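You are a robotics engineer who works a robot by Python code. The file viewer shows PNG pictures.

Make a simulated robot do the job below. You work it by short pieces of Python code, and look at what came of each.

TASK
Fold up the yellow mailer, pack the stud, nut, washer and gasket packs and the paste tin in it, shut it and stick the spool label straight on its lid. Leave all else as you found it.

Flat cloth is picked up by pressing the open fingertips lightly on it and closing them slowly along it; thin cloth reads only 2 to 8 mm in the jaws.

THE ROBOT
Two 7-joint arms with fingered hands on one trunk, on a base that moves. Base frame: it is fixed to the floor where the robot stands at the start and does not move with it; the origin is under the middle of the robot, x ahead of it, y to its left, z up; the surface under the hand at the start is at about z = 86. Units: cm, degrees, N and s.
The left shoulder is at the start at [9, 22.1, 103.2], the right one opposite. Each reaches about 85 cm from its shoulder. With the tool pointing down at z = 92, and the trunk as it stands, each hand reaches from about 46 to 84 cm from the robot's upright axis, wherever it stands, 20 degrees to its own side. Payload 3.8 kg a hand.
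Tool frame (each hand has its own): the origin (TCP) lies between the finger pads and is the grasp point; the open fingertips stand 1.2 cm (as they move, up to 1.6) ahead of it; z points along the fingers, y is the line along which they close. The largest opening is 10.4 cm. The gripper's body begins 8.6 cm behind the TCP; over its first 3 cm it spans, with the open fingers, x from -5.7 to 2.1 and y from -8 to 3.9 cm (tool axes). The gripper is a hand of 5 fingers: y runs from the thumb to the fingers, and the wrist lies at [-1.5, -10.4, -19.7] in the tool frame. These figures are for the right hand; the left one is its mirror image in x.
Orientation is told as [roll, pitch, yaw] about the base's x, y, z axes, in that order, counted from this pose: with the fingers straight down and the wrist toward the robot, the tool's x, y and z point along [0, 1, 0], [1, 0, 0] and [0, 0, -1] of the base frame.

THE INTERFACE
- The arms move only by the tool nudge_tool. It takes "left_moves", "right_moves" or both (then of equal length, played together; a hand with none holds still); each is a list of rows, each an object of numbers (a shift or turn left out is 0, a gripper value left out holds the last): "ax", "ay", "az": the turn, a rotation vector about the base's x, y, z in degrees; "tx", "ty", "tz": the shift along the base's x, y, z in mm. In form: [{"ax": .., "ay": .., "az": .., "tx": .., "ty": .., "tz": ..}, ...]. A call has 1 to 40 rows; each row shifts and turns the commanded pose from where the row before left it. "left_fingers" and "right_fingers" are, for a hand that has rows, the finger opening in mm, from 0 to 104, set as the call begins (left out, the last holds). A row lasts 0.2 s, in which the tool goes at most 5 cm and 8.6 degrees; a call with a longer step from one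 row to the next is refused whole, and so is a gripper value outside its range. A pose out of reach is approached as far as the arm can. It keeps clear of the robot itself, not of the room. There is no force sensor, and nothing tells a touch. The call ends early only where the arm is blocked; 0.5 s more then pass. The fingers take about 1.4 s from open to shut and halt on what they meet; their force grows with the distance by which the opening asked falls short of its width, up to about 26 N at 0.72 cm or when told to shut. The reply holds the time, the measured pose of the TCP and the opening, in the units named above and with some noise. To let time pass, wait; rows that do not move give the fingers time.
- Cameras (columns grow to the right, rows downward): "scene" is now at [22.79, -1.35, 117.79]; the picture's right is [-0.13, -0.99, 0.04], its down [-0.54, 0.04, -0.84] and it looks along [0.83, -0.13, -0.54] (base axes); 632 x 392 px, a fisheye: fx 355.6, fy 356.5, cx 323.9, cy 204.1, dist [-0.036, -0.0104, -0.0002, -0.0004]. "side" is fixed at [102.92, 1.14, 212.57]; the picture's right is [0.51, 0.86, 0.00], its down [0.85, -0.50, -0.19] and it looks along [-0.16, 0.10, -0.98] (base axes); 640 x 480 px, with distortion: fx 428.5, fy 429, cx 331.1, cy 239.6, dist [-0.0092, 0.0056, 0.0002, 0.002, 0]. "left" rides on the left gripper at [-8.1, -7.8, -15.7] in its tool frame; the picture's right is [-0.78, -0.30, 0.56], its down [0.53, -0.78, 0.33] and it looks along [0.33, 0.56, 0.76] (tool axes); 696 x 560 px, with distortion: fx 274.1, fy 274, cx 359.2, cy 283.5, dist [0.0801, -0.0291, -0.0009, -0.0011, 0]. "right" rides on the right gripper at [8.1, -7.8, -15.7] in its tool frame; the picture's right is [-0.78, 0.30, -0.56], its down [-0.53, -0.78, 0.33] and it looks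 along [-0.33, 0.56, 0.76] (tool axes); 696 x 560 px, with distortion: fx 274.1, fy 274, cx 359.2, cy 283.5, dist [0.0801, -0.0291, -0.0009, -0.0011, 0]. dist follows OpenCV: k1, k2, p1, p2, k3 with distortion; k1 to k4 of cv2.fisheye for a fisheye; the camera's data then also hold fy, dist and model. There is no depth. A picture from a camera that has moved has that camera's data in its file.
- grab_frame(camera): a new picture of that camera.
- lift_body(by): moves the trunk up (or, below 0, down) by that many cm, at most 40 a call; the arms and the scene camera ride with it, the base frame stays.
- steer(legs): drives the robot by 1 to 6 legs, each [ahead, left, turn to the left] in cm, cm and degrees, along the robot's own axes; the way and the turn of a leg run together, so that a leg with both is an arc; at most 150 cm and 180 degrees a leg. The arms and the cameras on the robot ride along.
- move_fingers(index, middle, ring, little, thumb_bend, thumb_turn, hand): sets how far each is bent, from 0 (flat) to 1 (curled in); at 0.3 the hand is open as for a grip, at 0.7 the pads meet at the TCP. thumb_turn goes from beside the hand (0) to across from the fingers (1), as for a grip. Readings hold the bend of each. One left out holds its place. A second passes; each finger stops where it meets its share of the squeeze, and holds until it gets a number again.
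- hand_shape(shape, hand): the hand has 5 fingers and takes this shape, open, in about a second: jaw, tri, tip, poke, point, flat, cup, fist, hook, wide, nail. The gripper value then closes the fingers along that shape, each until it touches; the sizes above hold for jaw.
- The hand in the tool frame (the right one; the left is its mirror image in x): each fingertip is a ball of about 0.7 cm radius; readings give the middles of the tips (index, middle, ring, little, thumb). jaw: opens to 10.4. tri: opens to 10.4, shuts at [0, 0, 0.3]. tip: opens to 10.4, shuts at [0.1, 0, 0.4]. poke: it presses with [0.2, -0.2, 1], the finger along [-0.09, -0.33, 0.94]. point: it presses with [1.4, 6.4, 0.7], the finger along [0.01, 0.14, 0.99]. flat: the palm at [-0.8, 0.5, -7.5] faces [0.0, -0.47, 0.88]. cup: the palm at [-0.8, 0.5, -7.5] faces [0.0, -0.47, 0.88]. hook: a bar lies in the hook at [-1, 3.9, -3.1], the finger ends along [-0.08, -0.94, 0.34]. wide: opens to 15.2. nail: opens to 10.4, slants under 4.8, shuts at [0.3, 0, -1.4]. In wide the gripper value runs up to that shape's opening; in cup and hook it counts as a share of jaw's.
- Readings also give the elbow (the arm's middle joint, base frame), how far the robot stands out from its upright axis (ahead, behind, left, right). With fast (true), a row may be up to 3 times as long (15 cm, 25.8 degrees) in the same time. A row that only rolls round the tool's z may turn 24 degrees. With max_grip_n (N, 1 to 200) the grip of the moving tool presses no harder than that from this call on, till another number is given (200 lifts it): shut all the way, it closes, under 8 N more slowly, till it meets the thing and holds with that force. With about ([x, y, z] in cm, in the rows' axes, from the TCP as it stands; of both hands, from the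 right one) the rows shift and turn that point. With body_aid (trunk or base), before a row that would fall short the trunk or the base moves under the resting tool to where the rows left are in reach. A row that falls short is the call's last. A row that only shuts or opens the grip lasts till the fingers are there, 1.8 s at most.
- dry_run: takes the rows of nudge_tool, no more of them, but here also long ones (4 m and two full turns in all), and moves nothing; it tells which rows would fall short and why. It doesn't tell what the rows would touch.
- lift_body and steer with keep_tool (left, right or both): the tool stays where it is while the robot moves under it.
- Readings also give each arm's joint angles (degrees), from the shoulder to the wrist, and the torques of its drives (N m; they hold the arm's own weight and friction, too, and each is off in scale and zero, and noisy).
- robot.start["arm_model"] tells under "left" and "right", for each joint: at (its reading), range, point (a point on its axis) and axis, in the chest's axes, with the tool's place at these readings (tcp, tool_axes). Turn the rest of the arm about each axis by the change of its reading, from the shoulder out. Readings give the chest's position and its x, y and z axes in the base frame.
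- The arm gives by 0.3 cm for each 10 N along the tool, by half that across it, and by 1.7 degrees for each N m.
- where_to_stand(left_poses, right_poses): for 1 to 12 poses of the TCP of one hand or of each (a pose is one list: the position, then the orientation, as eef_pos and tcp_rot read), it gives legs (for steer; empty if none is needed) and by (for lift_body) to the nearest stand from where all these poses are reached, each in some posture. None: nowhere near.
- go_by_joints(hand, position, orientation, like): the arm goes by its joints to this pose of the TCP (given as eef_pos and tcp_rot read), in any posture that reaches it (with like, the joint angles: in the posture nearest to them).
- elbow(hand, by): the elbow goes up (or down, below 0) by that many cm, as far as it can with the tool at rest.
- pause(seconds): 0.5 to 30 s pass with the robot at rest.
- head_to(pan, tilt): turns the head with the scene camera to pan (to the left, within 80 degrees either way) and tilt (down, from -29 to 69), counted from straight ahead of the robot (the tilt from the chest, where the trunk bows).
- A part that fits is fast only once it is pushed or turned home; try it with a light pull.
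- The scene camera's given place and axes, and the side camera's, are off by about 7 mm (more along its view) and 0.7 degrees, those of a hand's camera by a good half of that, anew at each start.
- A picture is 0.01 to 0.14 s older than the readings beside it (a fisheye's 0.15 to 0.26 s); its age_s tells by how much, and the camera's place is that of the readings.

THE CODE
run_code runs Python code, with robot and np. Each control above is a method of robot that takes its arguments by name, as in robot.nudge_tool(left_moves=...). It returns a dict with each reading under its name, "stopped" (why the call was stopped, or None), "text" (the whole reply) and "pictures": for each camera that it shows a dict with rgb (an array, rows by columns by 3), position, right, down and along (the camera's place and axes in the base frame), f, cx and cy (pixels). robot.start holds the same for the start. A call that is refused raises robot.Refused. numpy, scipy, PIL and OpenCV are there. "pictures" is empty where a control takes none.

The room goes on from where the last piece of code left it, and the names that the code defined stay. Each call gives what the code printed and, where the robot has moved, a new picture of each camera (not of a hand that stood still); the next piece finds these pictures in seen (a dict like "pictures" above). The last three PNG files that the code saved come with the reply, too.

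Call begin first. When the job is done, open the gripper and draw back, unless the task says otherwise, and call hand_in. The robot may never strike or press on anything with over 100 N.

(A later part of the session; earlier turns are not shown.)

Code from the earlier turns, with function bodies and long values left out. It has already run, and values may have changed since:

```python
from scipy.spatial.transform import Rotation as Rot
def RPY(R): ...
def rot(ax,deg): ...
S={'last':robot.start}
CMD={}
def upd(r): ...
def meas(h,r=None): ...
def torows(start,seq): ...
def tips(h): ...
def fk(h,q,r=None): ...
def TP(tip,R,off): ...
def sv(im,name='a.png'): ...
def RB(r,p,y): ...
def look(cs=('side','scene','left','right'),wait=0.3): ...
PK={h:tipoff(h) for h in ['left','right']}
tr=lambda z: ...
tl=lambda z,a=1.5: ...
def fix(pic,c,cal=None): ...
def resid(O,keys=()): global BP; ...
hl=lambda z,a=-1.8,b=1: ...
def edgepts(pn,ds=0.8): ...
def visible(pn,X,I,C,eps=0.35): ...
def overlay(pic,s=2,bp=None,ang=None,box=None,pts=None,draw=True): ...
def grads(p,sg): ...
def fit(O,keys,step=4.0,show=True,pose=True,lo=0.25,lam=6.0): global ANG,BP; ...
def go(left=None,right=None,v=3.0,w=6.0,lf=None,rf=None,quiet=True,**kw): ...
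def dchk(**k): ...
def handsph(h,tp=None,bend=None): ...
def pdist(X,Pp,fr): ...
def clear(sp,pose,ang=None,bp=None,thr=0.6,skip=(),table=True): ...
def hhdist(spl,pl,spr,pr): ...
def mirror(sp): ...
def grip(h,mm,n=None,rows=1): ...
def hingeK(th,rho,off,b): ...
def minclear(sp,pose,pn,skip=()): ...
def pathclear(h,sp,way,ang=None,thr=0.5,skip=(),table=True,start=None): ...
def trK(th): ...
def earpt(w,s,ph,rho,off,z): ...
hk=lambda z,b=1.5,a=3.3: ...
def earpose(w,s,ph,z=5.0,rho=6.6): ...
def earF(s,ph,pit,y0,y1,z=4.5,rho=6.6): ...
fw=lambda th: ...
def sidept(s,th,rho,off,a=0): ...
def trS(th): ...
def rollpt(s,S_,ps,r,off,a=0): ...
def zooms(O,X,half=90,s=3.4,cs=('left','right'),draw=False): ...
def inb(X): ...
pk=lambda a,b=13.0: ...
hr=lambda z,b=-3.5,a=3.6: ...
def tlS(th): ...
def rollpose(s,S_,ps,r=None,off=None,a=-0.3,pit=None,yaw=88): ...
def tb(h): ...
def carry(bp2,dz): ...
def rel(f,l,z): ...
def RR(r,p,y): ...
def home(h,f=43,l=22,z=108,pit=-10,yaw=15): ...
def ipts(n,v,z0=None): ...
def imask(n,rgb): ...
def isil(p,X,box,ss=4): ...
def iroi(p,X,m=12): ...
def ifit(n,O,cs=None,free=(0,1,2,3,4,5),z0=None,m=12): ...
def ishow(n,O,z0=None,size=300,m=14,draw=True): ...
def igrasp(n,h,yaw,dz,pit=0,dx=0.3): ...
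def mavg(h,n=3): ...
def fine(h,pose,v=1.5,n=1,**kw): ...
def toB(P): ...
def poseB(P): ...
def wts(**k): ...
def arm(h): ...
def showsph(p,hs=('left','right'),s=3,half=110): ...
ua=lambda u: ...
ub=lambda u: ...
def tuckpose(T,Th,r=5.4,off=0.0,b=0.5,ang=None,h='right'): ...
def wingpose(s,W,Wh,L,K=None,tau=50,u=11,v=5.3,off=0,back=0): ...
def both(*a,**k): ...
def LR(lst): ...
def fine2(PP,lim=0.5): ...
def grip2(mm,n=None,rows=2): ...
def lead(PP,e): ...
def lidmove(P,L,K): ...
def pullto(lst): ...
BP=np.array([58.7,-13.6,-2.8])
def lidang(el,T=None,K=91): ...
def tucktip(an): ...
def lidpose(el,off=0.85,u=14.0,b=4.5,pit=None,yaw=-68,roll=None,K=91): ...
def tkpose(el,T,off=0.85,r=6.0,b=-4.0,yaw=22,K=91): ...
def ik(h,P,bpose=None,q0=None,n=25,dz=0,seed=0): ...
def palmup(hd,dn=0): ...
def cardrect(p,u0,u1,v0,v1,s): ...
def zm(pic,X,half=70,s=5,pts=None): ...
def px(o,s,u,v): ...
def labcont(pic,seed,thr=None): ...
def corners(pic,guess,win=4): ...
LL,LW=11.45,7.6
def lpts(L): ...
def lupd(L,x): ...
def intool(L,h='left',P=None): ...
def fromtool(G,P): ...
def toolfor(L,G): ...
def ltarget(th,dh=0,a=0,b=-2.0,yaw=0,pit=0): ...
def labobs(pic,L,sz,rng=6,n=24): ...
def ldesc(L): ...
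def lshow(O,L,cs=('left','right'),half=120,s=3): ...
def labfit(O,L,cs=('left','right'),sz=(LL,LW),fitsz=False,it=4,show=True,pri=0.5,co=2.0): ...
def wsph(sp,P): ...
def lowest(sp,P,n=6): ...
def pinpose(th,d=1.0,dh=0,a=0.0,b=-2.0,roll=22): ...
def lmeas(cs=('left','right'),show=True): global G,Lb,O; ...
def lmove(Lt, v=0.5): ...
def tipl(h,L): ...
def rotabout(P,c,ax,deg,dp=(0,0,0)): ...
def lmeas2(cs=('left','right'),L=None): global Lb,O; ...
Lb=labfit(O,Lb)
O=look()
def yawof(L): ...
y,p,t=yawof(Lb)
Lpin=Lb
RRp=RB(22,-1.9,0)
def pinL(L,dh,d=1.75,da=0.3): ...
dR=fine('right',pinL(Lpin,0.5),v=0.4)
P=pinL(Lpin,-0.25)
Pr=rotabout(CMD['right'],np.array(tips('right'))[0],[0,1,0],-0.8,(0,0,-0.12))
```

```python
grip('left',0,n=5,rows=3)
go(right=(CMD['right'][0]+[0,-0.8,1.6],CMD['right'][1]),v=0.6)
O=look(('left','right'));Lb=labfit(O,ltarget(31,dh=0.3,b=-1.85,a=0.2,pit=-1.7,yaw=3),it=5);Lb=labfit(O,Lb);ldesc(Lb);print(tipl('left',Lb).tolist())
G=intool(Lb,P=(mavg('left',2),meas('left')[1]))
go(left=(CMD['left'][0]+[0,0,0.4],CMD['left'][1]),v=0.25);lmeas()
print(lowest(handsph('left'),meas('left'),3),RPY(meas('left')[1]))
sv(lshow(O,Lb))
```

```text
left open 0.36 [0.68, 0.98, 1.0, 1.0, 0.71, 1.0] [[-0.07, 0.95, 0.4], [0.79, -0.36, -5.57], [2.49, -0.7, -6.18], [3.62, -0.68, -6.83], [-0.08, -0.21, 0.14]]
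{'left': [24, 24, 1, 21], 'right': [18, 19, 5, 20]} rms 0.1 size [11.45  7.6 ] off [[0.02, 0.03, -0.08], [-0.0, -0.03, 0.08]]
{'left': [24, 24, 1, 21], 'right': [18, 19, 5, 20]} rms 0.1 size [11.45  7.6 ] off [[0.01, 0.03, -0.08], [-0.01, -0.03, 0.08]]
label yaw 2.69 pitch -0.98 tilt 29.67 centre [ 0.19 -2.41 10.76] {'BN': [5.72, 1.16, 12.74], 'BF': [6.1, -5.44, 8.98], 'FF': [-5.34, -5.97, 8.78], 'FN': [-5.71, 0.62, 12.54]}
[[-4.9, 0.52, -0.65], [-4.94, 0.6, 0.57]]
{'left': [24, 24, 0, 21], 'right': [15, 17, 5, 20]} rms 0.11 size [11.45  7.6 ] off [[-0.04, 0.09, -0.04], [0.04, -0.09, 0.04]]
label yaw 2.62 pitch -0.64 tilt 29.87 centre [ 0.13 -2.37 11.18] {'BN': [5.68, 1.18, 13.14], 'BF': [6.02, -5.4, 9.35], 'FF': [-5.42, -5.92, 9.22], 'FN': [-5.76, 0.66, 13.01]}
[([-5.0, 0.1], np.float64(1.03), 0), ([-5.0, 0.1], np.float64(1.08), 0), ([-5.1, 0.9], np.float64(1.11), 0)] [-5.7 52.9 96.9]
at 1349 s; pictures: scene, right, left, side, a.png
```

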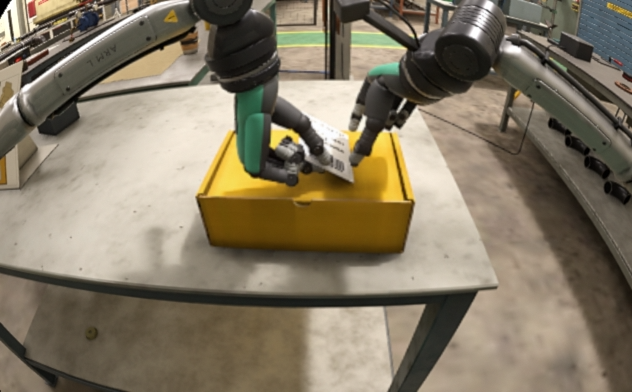

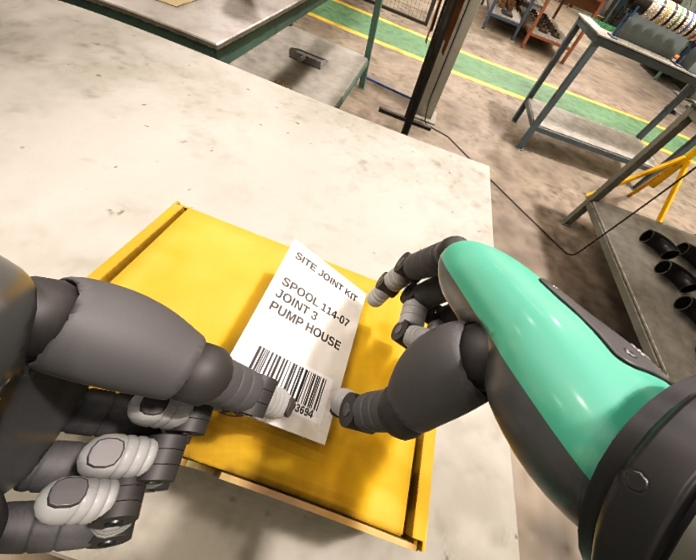

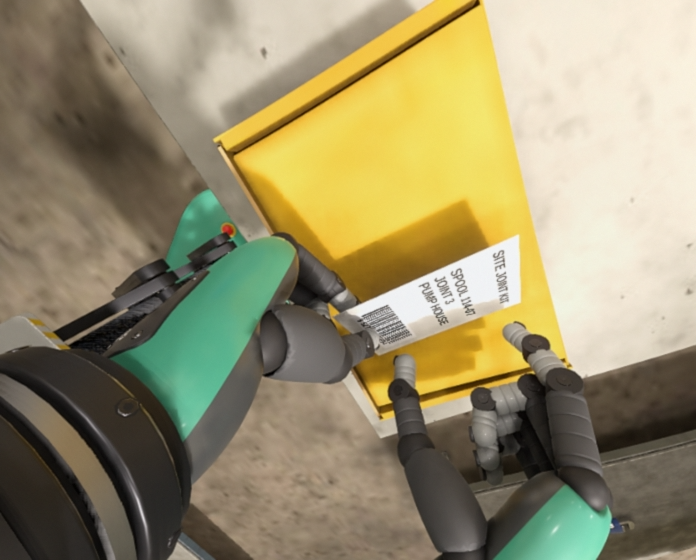

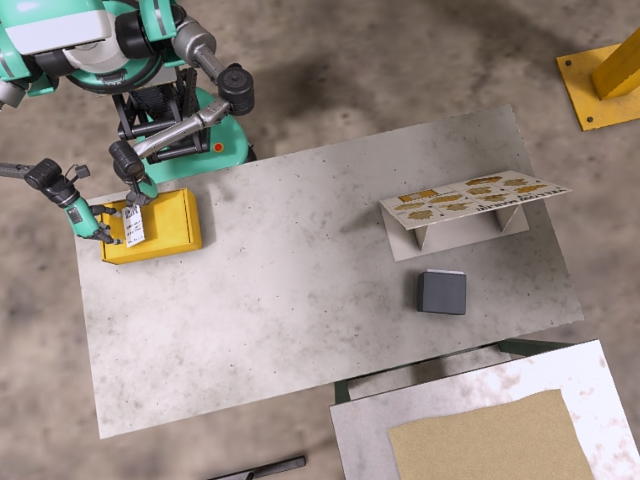

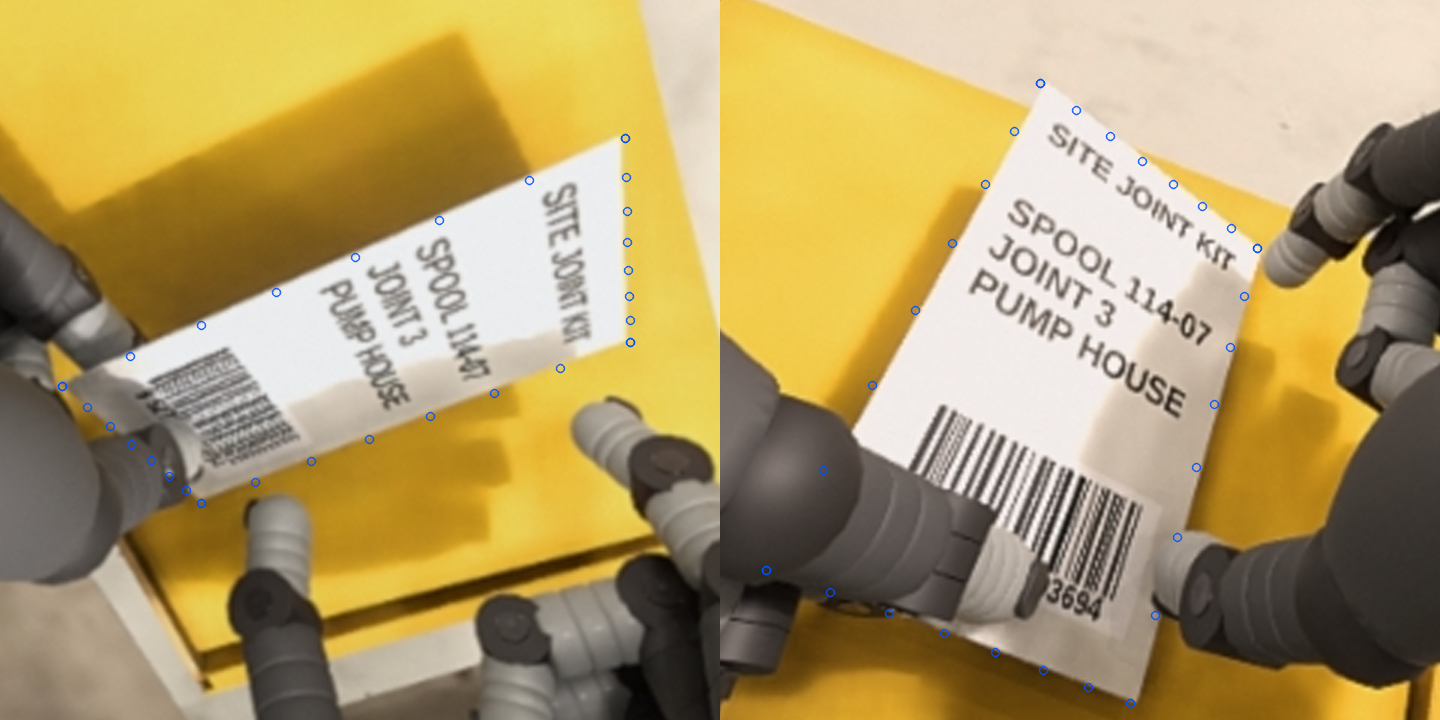

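```python
lmove(ltarget(30.5,dh=0.7,a=0.1,b=-2.1,pit=-1.5,yaw=-0.1),v=0.25);lmeas()
lmove(ltarget(30.5,dh=0.28,a=0.1,b=-2.1,pit=-1.8,yaw=-0.1),v=0.2);lmeas()
print(lowest(handsph('left'),meas('left'),3),tipl('left',Lb).tolist())
Lpin=Lb;RRp=RB(22,-2.3,0)
print('hh',hhdist(handsph('left'),meas('left'),handsph('right'),pinL(Lpin,0,1.7,0.0)))
dR=fine('right',pinL(Lpin,0.45,1.7,0.0),v=0.5)
lmeas2();lmeas2()
sv(lshow(O,Lb))
```

```text
{'left': [24, 24, 1, 21], 'right': [15, 19, 3, 20]} rms 0.11 size [11.45  7.6 ] off [[-0.03, 0.02, -0.08], [0.03, -0.02, 0.08]]
label yaw 0.00 pitch -1.42 tilt 30.24 centre [ 0.11 -2.68 11.04] {'BN': [5.78, 0.61, 13.1], 'BF': [5.88, -5.96, 9.27], 'FF': [-5.57, -5.96, 8.99], 'FN': [-5.66, 0.61, 12.81]}
{'left': [24, 24, 1, 21], 'right': [18, 20, 12, 20]} rms 0.11 size [11.45  7.6 ] off [[-0.13, 0.08, -0.07], [0.13, -0.08, 0.07]]
label yaw 0.05 pitch -1.99 tilt 29.39 centre [-0.03 -2.56 10.66] {'BN': [5.62, 0.76, 12.72], 'BF': [5.76, -5.86, 9.0], 'FF': [-5.68, -5.87, 8.6], 'FN': [-5.82, 0.75, 12.33]}
[([-4.9, 0.3], np.float64(0.39), 0), ([-4.9, 0.3], np.float64(0.44), 0), ([-5.0, 1.1], np.float64(0.48), 0)] [[-4.74, 0.53, -0.74], [-4.79, 0.59, 0.48]]
hh 1.4
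fine err [ 0.02  0.03 -0.02]
{'left': [24, 17, 1, 21], 'right': [14, 17, 0, 20]} rms 0.11 size [11.45  7.6 ] off [[-0.11, 0.09, -0.07], [0.11, -0.09, 0.07]]
label yaw 0.06 pitch -2.03 tilt 29.58 centre [-0.05 -2.57 10.66] {'BN': [5.6, 0.75, 12.74], 'BF': [5.74, -5.86, 8.99], 'FF': [-5.7, -5.88, 8.59], 'FN': [-5.84, 0.73, 12.34]}
R tips [[3.94, -1.84, 1.1], [-3.8, -1.86, 1.17]] L tips [[-4.72, 0.54, -0.74], [-4.77, 0.6, 0.47]] [0.68, 0.97, 0.99, 1.0, 0.7, 1.0] [16.77, 0.04, 11.27] Rerr [ 0.01 -0.01 -0.14]
{'left': [24, 16, 1, 21], 'right': [14, 17, 0, 20]} rms 0.11 size [11.45  7.6 ] off [[-0.11, 0.09, -0.07], [0.11, -0.09, 0.07]]
label yaw 0.06 pitch -2.00 tilt 29.58 centre [-0.05 -2.57 10.66] {'BN': [5.6, 0.74, 12.73], 'BF': [5.74, -5.87, 8.99], 'FF': [-5.7, -5.88, 8.59], 'FN': [-5.84, 0.73, 12.33]}
R tips [[3.94, -1.83, 1.11], [-3.8, -1.85, 1.17]] L tips [[-4.72, 0.54, -0.74], [-4.77, 0.61, 0.47]] [0.68, 0.97, 0.99, 1.0, 0.7, 1.0] [16.82, 0.34, 11.47] Rerr [ 0.01 -0.01 -0.14]
at 1366 s; pictures: scene, right, left, side, a.png
```

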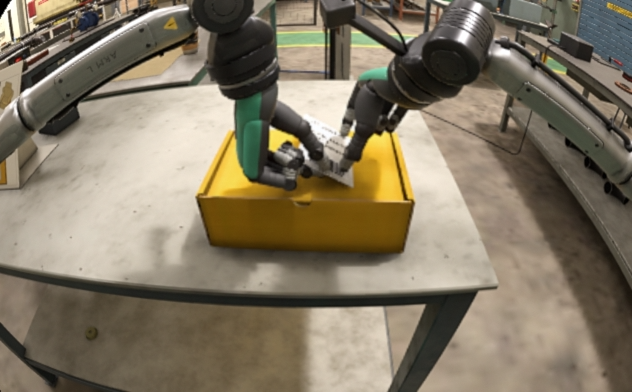

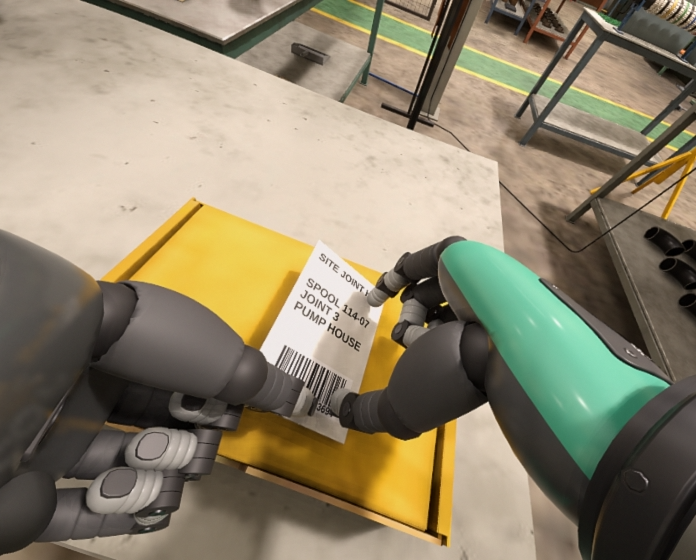

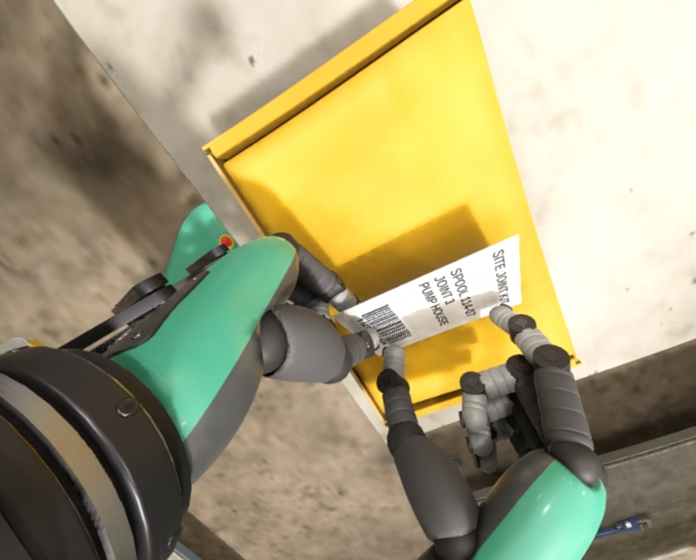

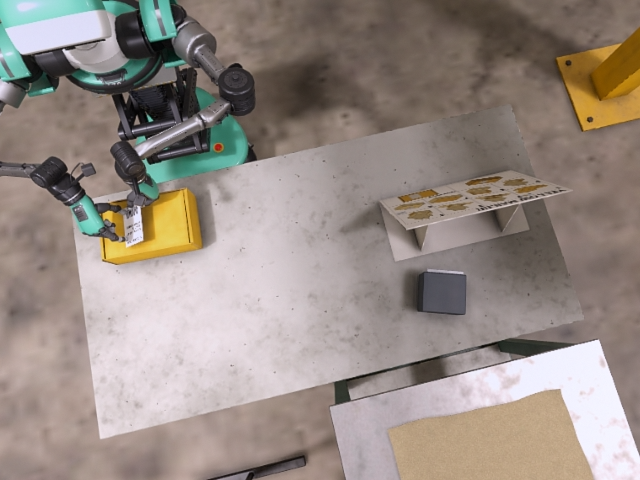

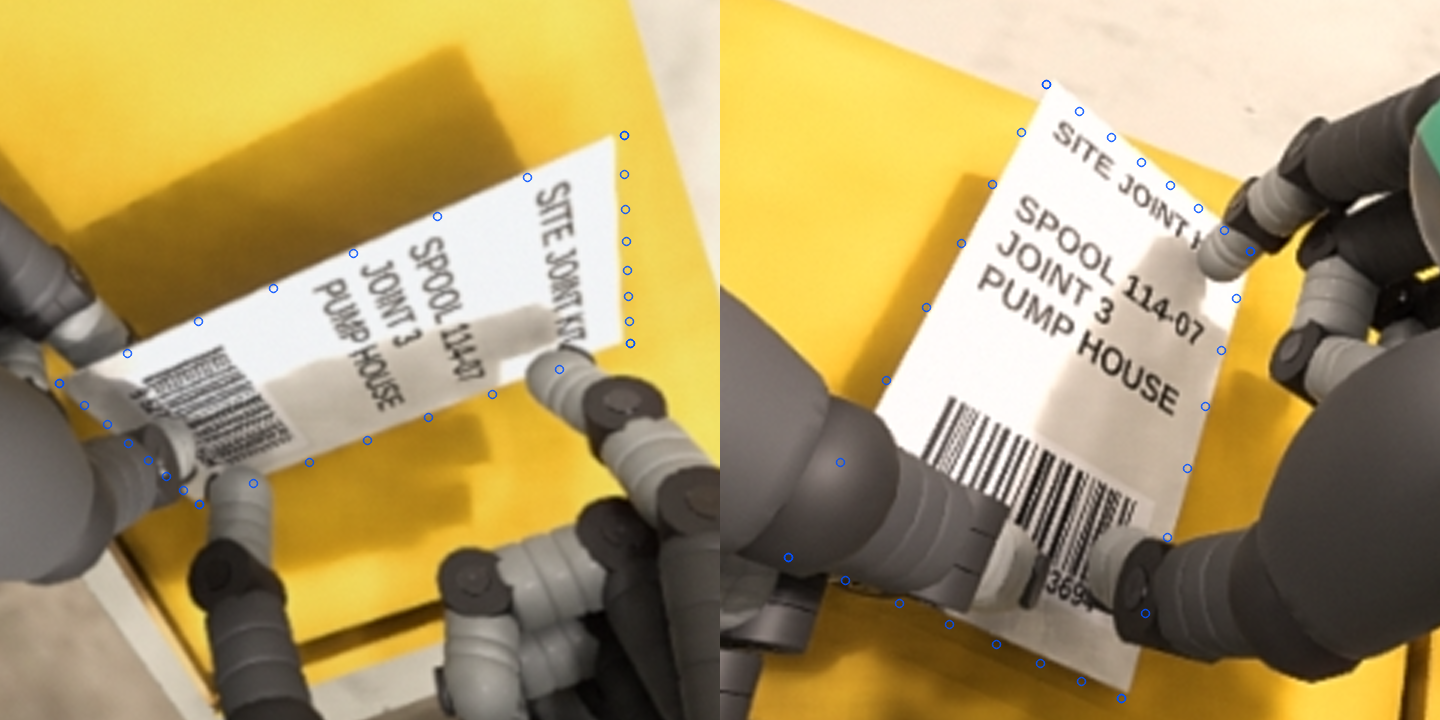

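```python
eb=rot([0,0,1],BP[2])[:,1];ez=np.array([0,0,1.])
go(right=(CMD['right'][0]-0.32*ez,CMD['right'][1]),v=0.2)
O=look(('left','right'));Lb=labfit(O,Lb);ldesc(Lb);print(tipl('right',Lb).tolist(),S['last']['right_joint torques'])
y,p,t=yawof(Lb)
assert abs(y)<0.9
dl=[(0,0.12),(0,0.2),(1.5,0),(2.5,0.1),(2.5,0.6),(1.5,1.3)];dr=[0.17,0.2,0.2,0.13,0.04,0]
sl_=[];sr_=[];pl=CMD['left'][0].copy();pr=CMD['right'][0].copy()
for (b_,z_),d_ in zip(dl,dr):
    pl=pl+b_*eb+z_*ez;pr=pr-d_*ez;sl_.append((pl,CMD['left'][1]));sr_.append((pr,CMD['right'][1]))
a=dict(left_moves=torows(CMD['left'],sl_),right_moves=torows(CMD['right'],sr_))
t=robot.dry_run(**a)['text'].split('\n')[0];print(t);assert 'every row' in t
r=upd(robot.nudge_tool(**a,left_fingers=10));CMD['left']=sl_[-1];CMD['right']=sr_[-1];print(r['stopped'])
O=look();Lb=labfit(O,ltarget(0,dh=0.3,a=0,b=-2.0,pit=-1.9),it=5);Lb=labfit(O,Lb);ldesc(Lb);print(tipl('right',Lb).tolist(),S['last']['right_joint torques'])
sv(lshow(O,Lb))
```

```text
{'left': [24, 16, 0, 20], 'right': [13, 17, 0, 20]} rms 0.11 size [11.45  7.6 ] off [[-0.16, 0.15, -0.04], [0.16, -0.15, 0.04]]
label yaw 0.07 pitch -2.05 tilt 29.78 centre [-0.04 -2.57 10.75] {'BN': [5.61, 0.73, 12.84], 'BF': [5.75, -5.86, 9.07], 'FF': [-5.69, -5.88, 8.66], 'FN': [-5.84, 0.72, 12.43]}
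[[3.93, -1.99, 0.73], [-3.81, -2.01, 0.8]] [16.61, 0.11, 11.32, 0.8, -0.38, 0.7, -0.01]
every row is in reach
None
{'left': [24, 17, 23, 24], 'right': [21, 17, 24, 24]} rms 0.12 size [11.45  7.6 ] off [[0.01, 0.04, -0.02], [-0.01, -0.04, 0.01]]
{'left': [24, 17, 23, 24], 'right': [21, 17, 24, 24]} rms 0.12 size [11.45  7.6 ] off [[0.01, 0.04, -0.02], [-0.01, -0.04, 0.01]]
label yaw -0.01 pitch -1.74 tilt -0.63 centre [ 0.08 -2.02  8.69] {'BN': [5.81, 1.78, 8.82], 'BF': [5.8, -5.82, 8.9], 'FF': [-5.64, -5.82, 8.55], 'FN': [-5.64, 1.78, 8.47]}
[[3.78, -2.76, 0.99], [-3.96, -2.82, 1.0]] [16.72, 0.14, 11.4, 0.89, -0.35, 0.7, -0.01]
at 1372 s; pictures: scene, right, left, side, a.png
```

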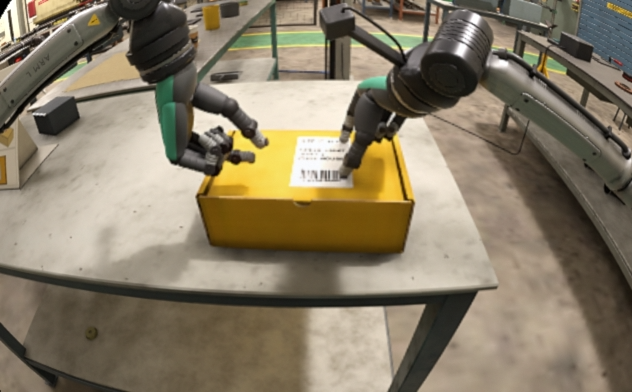

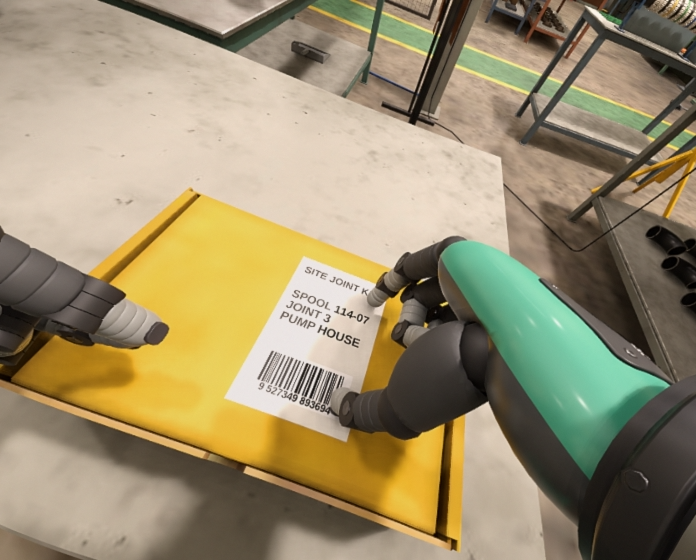

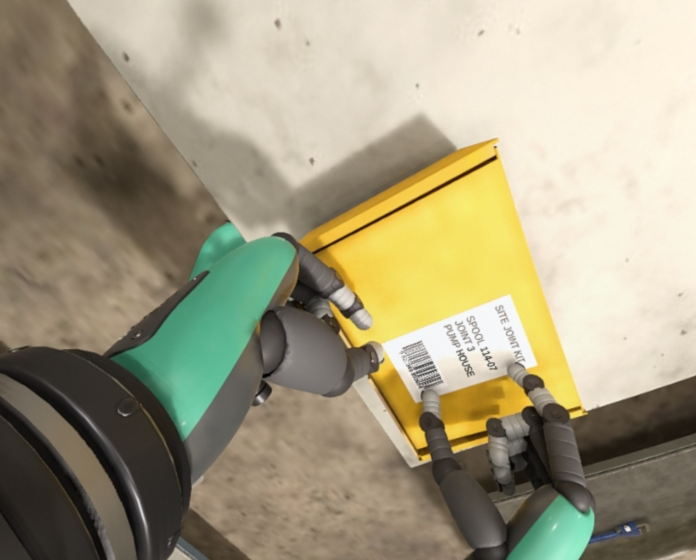

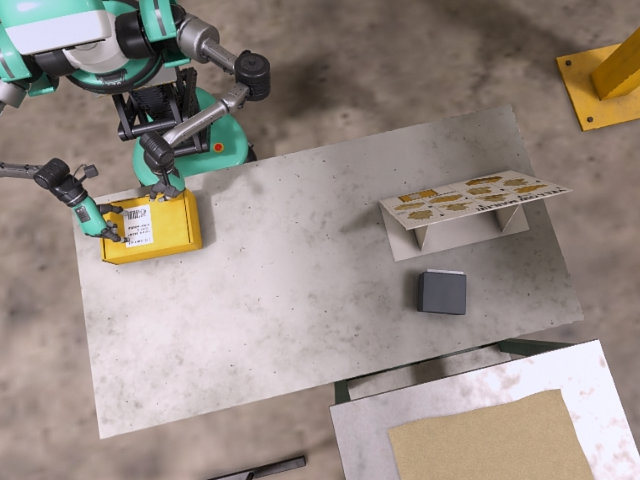

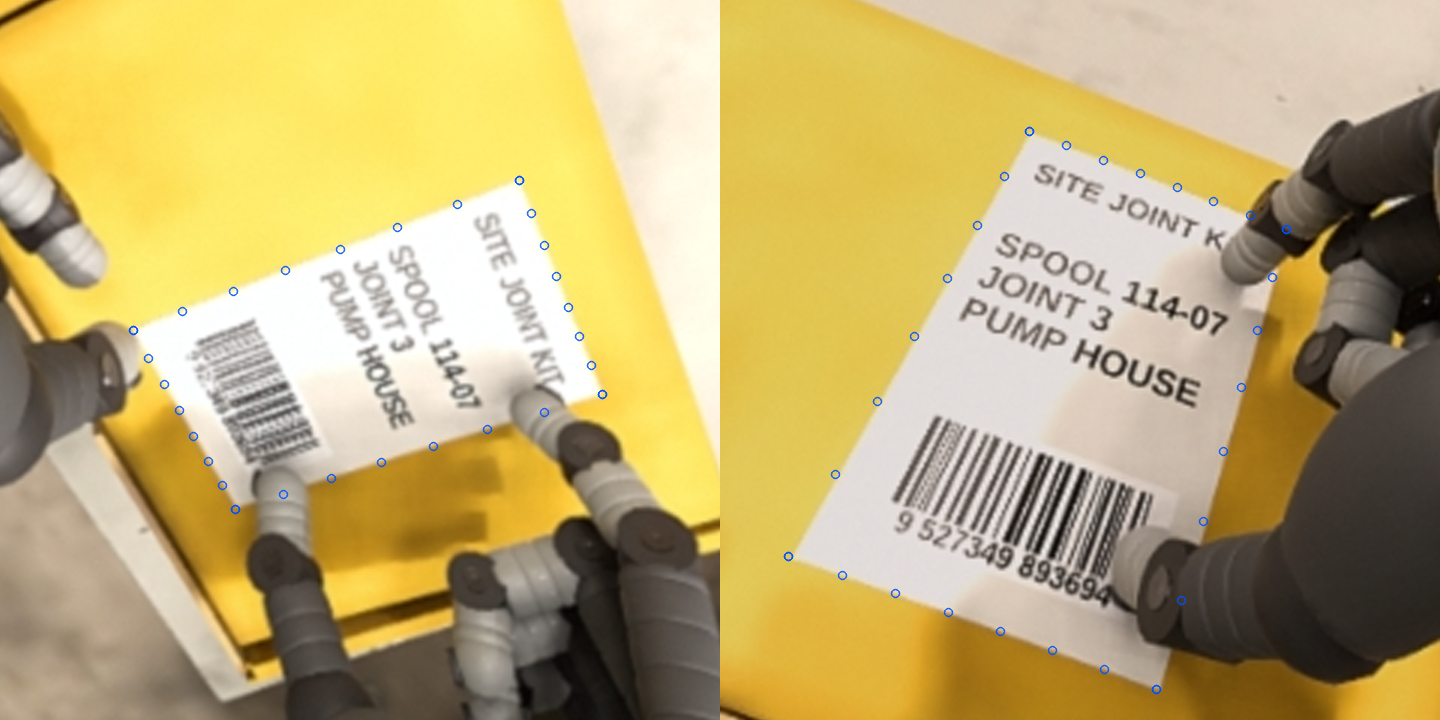

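```python
Lflat=Lb
def force(h,t0,n=3):
    q=np.array(S['last'][h+'_joint angles'],float);J=np.zeros((3,7));p0=fk(h,q)[0]
    for i in range(7):
        d=q.copy();d[i]+=0.5;J[:,i]=(fk(h,d)[0]-p0)/100/np.radians(0.5)
    return np.linalg.lstsq(J.T[:4],(torq(h,n)-t0)[:4],rcond=None)[0]
def torq(h,n=3):
    T=[]
    for i in range(n):
        r=robot.grab_frame(camera='side') if False else upd(robot.pause(seconds=0.5));T.append(r[h+'_joint torques'])
    return np.mean(T,0)
go(left=(CMD['left'][0]+2*eb+5*ez,CMD['left'][1]),right=(CMD['right'][0]+1.2*ez,CMD['right'][1]),v=1.0)
r=upd(robot.nudge_tool(right_moves=[{'tx':0}],max_grip_n=200))
RRq=RB(12,-2.3,0)
def prs(u,v,dh,R=None,off=(0,-0.04,0.345)):
    return TP(Lflat[0]+Lflat[1]@[u,v,0.8]+dh*ez,RRq if R is None else R,off)
dR=fine('right',prs(0,0,0.6),v=1.0);t0=torq('right')
for dh in (-0.3,-0.7):
    P=prs(0,0,dh);go(right=(P[0]+dR,P[1]),v=0.2)
    print(dh,'F',force('right',t0).round(1),'err',(mavg('right',2)-P[0]).round(2),S['last']['right_fingertips'][0],S['last']['right_fingertips'][4])
lmeas2()
sv(lshow(O,Lb))
```

```text
fine err [0.02 0.15 0.03]
-0.3 F [-1.4 -0.1 -6.3] err [-0.05  0.25  0.45] [0.04, 3.85, 0.44] [0.01, -3.88, 0.33]
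-0.7 F [ -4.1  -0.3 -13.5] err [ 0.07 -0.05  0.79] [-0.05, 3.79, 0.39] [0.21, -3.89, 0.22]
{'left': [24, 15, 16, 24], 'right': [14, 1, 21, 24]} rms 0.16 size [11.45  7.6 ] off [[0.04, 0.04, -0.05], [-0.04, -0.04, 0.05]]
label yaw 0.06 pitch -2.18 tilt -0.50 centre [ 0.09 -2.    8.73] {'BN': [5.81, 1.81, 8.92], 'BF': [5.81, -5.79, 8.98], 'FF': [-5.63, -5.8, 8.55], 'FN': [-5.64, 1.8, 8.48]}
R tips [[3.63, -0.05, 0.84], [-3.8, 0.1, 0.91]] L tips [[-4.69, 10.12, 8.93], [-4.63, 8.65, 10.88]] [0.66, 0.93, 0.95, 0.96, 0.66, 1.0] [10.99, -1.09, 4.25] Rerr [ 0.02 -0.18  0.67]
at 1390 s; pictures: scene, right, left, side, a.png
```

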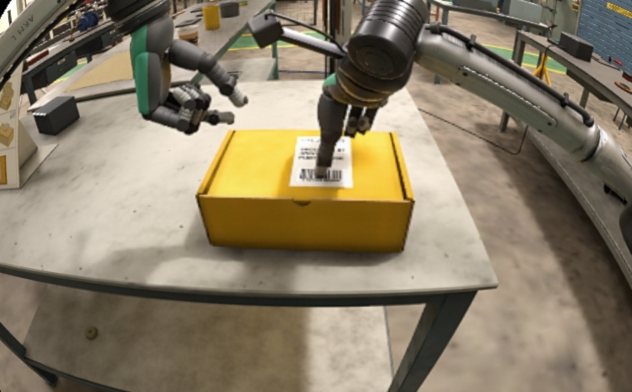

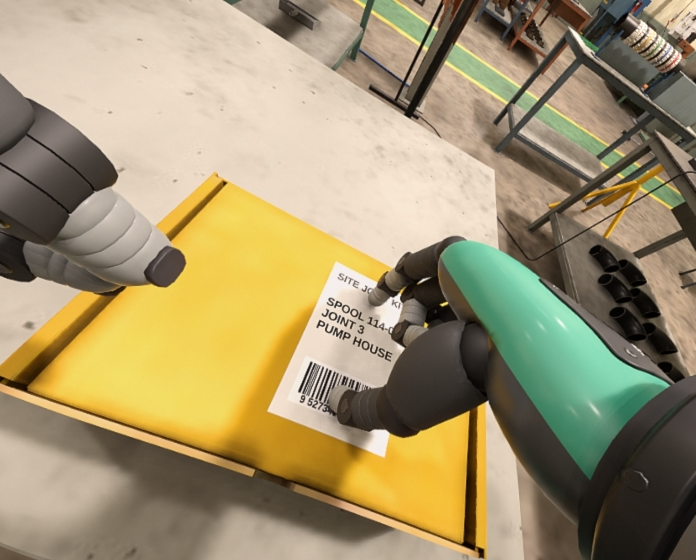

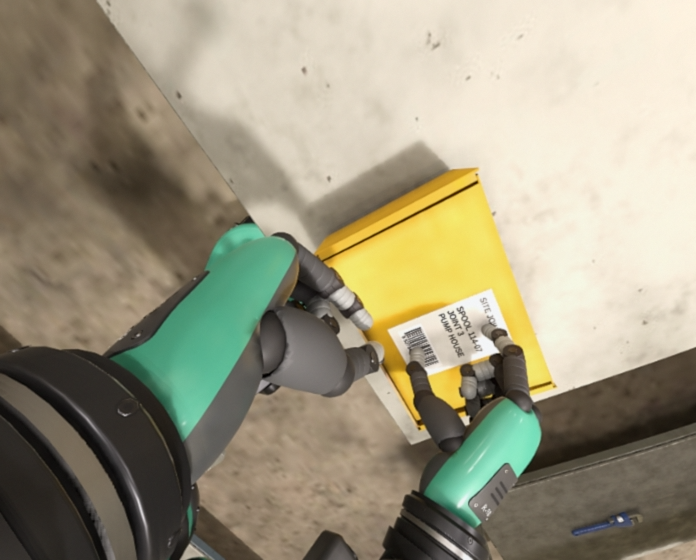

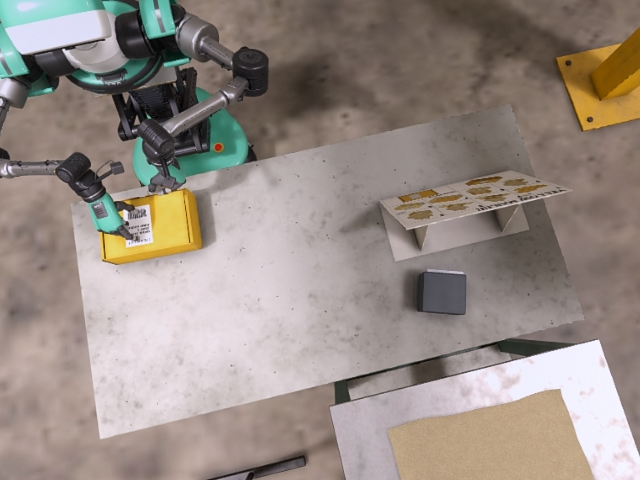

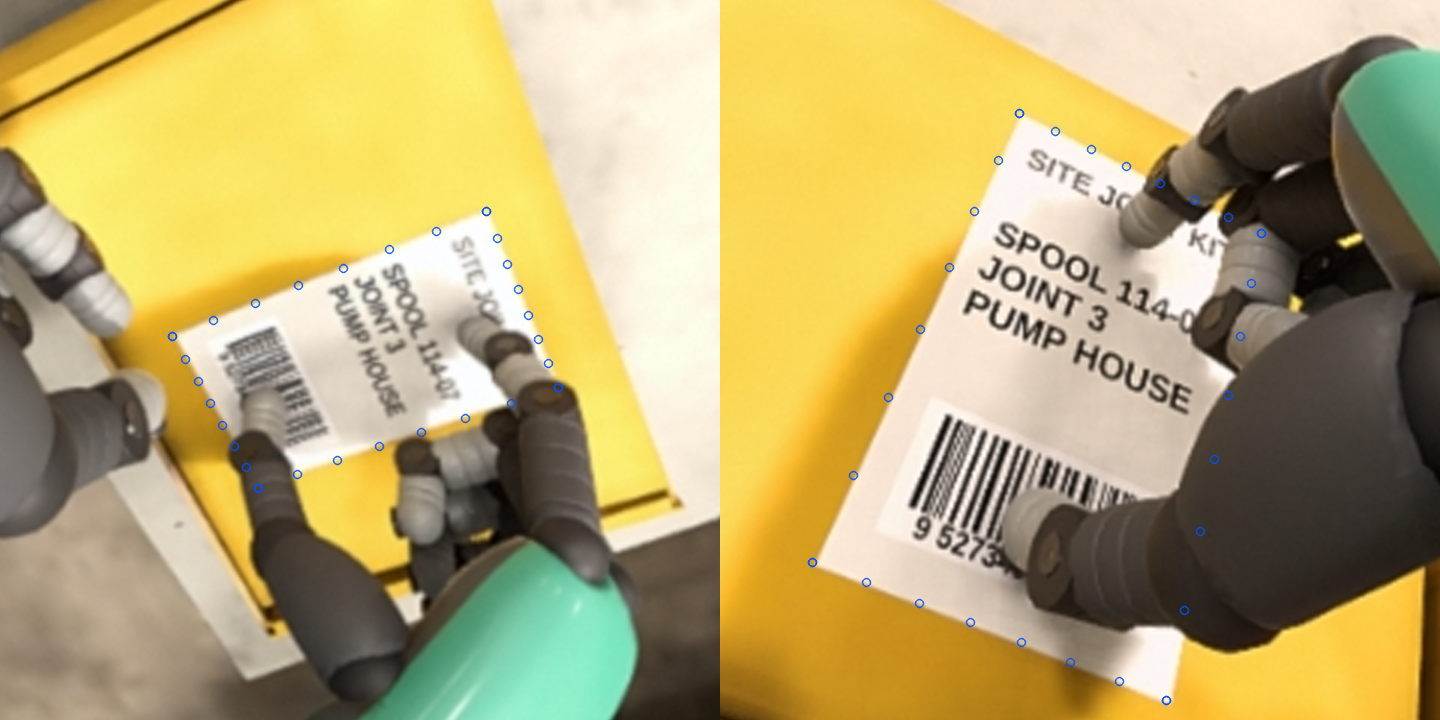

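```python
P=prs(0,0,4);go(right=P,v=1.0)
r=upd(robot.hand_shape(shape='poke',hand='right'));print(r['right_fingertips'],PK)
Rk=RB(10,0,0)
tipo=np.array(r['right_fingertips'][0])
print(lowest(handsph('right'),TP(Lflat[0]+[0,0,0.7],Rk,tipo),12))
def pk(u,v,dh): return TP(Lflat[0]+Lflat[1]@[u,v,0.72]+dh*ez,Rk,tipo)
dR=fine('right',pk(0,0,0.7),v=1.0);t0=torq('right')
P=pk(0,0,-0.6);go(right=(P[0]+dR,P[1]),v=0.25)
print('F',force('right',t0).round(1),'err',(mavg('right',2)-P[0]).round(2),S['last']['right_fingertips'][0])
lmeas2()
P=pk(0,0,0.8);go(right=(P[0]+dR,P[1]),v=0.6)
```

```text
[[0.13, 0.27, 0.4], [-0.95, -0.34, -4.19], [-2.53, -0.76, -5.18], [-3.83, -0.8, -5.67], [1.11, 0.07, -3.85]] {'left': array([-0.16,  0.01,  0.28]), 'right': array([0.27, 0.18, 0.28])}
[([0.1, -2.0], np.float64(0.22), 0), ([0.9, -2.0], np.float64(0.8), 0), ([1.7, -2.1], np.float64(1.34), 0), ([1.7, -2.1], np.float64(1.39), 0), ([2.2, -2.1], np.float64(2.05), 0), ([-2.0, -2.2], np.float64(2.64), 4), ([-2.0, -2.2], np.float64(2.64), 4), ([2.7, -2.1], np.float64(2.77), 0), ([0.3, -3.6], np.float64(2.8), 1), ([0.3, -3.6], np.float64(2.8), 1), ([1.3, -3.7], np.float64(3.04), 1), ([2.3, -3.8], np.float64(3.23), 1)]
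fine err [0.04 0.08 0.09]
F [-2.4 -0.6 -9.2] err [0.1  0.04 0.5 ] [0.14, -0.01, 0.36]
{'left': [24, 3, 24, 24], 'right': [18, 1, 24, 24]} rms 0.09 size [11.45  7.6 ] off [[0.05, 0.08, -0.03], [-0.04, -0.07, 0.02]]
label yaw 0.02 pitch -2.09 tilt -0.64 centre [ 0.18 -1.95  8.71] {'BN': [5.9, 1.85, 8.88], 'BF': [5.9, -5.75, 8.97], 'FF': [-5.54, -5.76, 8.55], 'FN': [-5.54, 1.84, 8.46]}
R tips [[-0.2, 0.11, 0.69], [-0.44, -0.32, 5.09]] L tips [[-4.75, 10.2, 8.96], [-4.69, 8.72, 10.91]] [0.66, 0.93, 0.95, 0.96, 0.66, 1.0] [12.86, -0.15, 6.36] Rerr [0.12 0.03 0.27]
at 1407 s; pictures: scene, right, side
```

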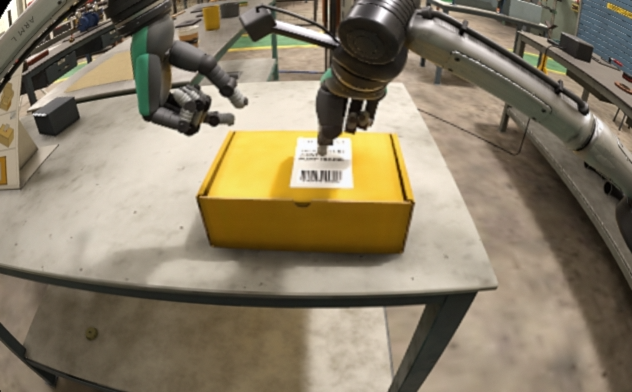

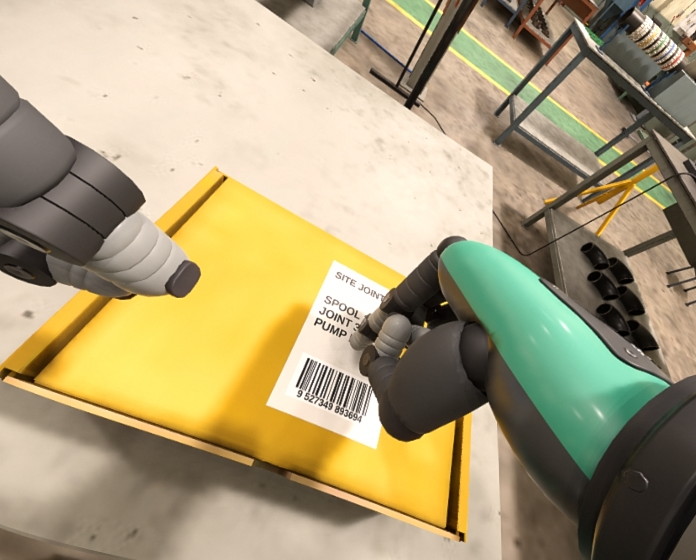

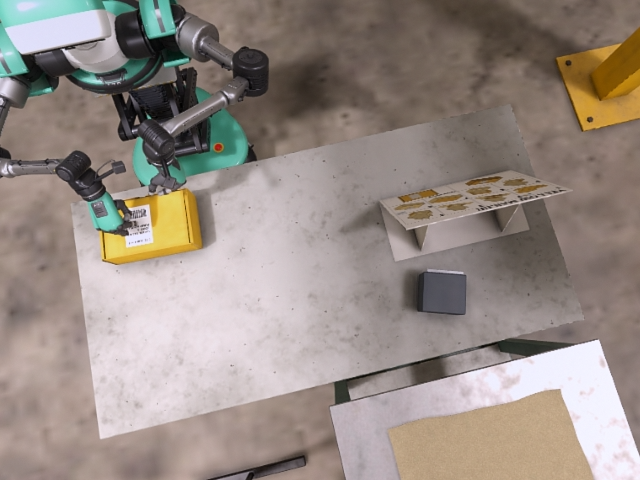

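```python
P=(CMD['left'][0]+4*eb+1*ez,CMD['left'][1]);dchk(left=P);go(left=P,v=1.5)
print('hh',hhdist(handsph('left'),meas('left'),handsph('right'),pk(-4.8,2.9,0.8)))
grid=[(2.4,0),(4.8,0),(4.8,-2.9),(2.4,-2.9),(0,-2.9),(-2.4,-2.9),(-4.8,-2.9),(-4.8,0),(-2.4,0),(-4.8,2.9),(-2.4,2.9),(0,2.9),(2.4,2.9),(4.8,2.9)]
for u,v in grid:
    w=[pk(u,v,0.8),pk(u,v,0.2)];go(right=[(p+dR,R) for p,R in w],v=1.0)
    P=pk(u,v,-0.65);go(right=(P[0]+dR,P[1]),v=0.3);upd(robot.pause(seconds=0.6))
    e=meas('right')[0]-P[0];print((u,v),e.round(2),S['last']['right_joint torques'][:3])
    P=pk(u,v,0.8);go(right=(P[0]+dR,P[1]),v=0.8)
P=pk(0,-6,4);go(right=P,v=1.5)
lmeas2()
sv(lshow(O,Lb))
```

```text
hh 8.2
(2.4, 0) [-0.07  0.09  0.52] [12.36, -0.68, 6.24]
(4.8, 0) [ 0.02 -0.01  0.57] [13.26, 0.05, 6.1]
(4.8, -2.9) [-0.04  0.09  0.55] [13.38, -1.2, 6.73]
(2.4, -2.9) [0.09 0.07 0.49] [13.64, 0.14, 6.79]
(0, -2.9) [-0.04  0.07  0.52] [12.88, -0.05, 6.53]
(-2.4, -2.9) [-0.08 -0.01  0.51] [13.04, -0.03, 7.26]
(-4.8, -2.9) [-0.04  0.12  0.57] [12.71, 0.24, 7.18]
(-4.8, 0) [0.1  0.06 0.53] [13.14, -0.3, 7.03]
(-2.4, 0) [-0.02  0.13  0.58] [13.26, 0.01, 7.14]
(-4.8, 2.9) [-0.    0.11  0.47] [12.89, -0.51, 6.18]
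(-2.4, 2.9) [0.11 0.14 0.54] [12.54, -0.42, 6.28]
(0, 2.9) [-0.14  0.01  0.6 ] [13.63, -0.43, 6.87]
(2.4, 2.9) [-0.08  0.09  0.61] [14.58, -0.33, 7.2]
(4.8, 2.9) [-0.13 -0.09  0.62] [13.88, -0.09, 6.36]
{'left': [24, 24, 24, 24], 'right': [24, 24, 24, 24]} rms 0.13 size [11.45  7.6 ] off [[-0.01, 0.09, -0.06], [0.01, -0.09, 0.06]]
label yaw -0.03 pitch -1.84 tilt -0.71 centre [ 0.13 -2.02  8.8 ] {'BN': [5.86, 1.77, 8.94], 'BF': [5.85, -5.82, 9.03], 'FF': [-5.59, -5.82, 8.66], 'FN': [-5.59, 1.78, 8.57]}
R tips [[-0.09, -6.19, 4.83], [-0.35, -6.61, 9.18]] L tips [[-4.77, 14.3, 9.97], [-4.71, 12.82, 11.91]] [0.66, 0.93, 0.95, 0.96, 0.66, 1.0] [16.94, -0.05, 11.21] Rerr [-0.04 -0.17  0.05]
at 1464 s; pictures: scene, right, left, side, a.png
```

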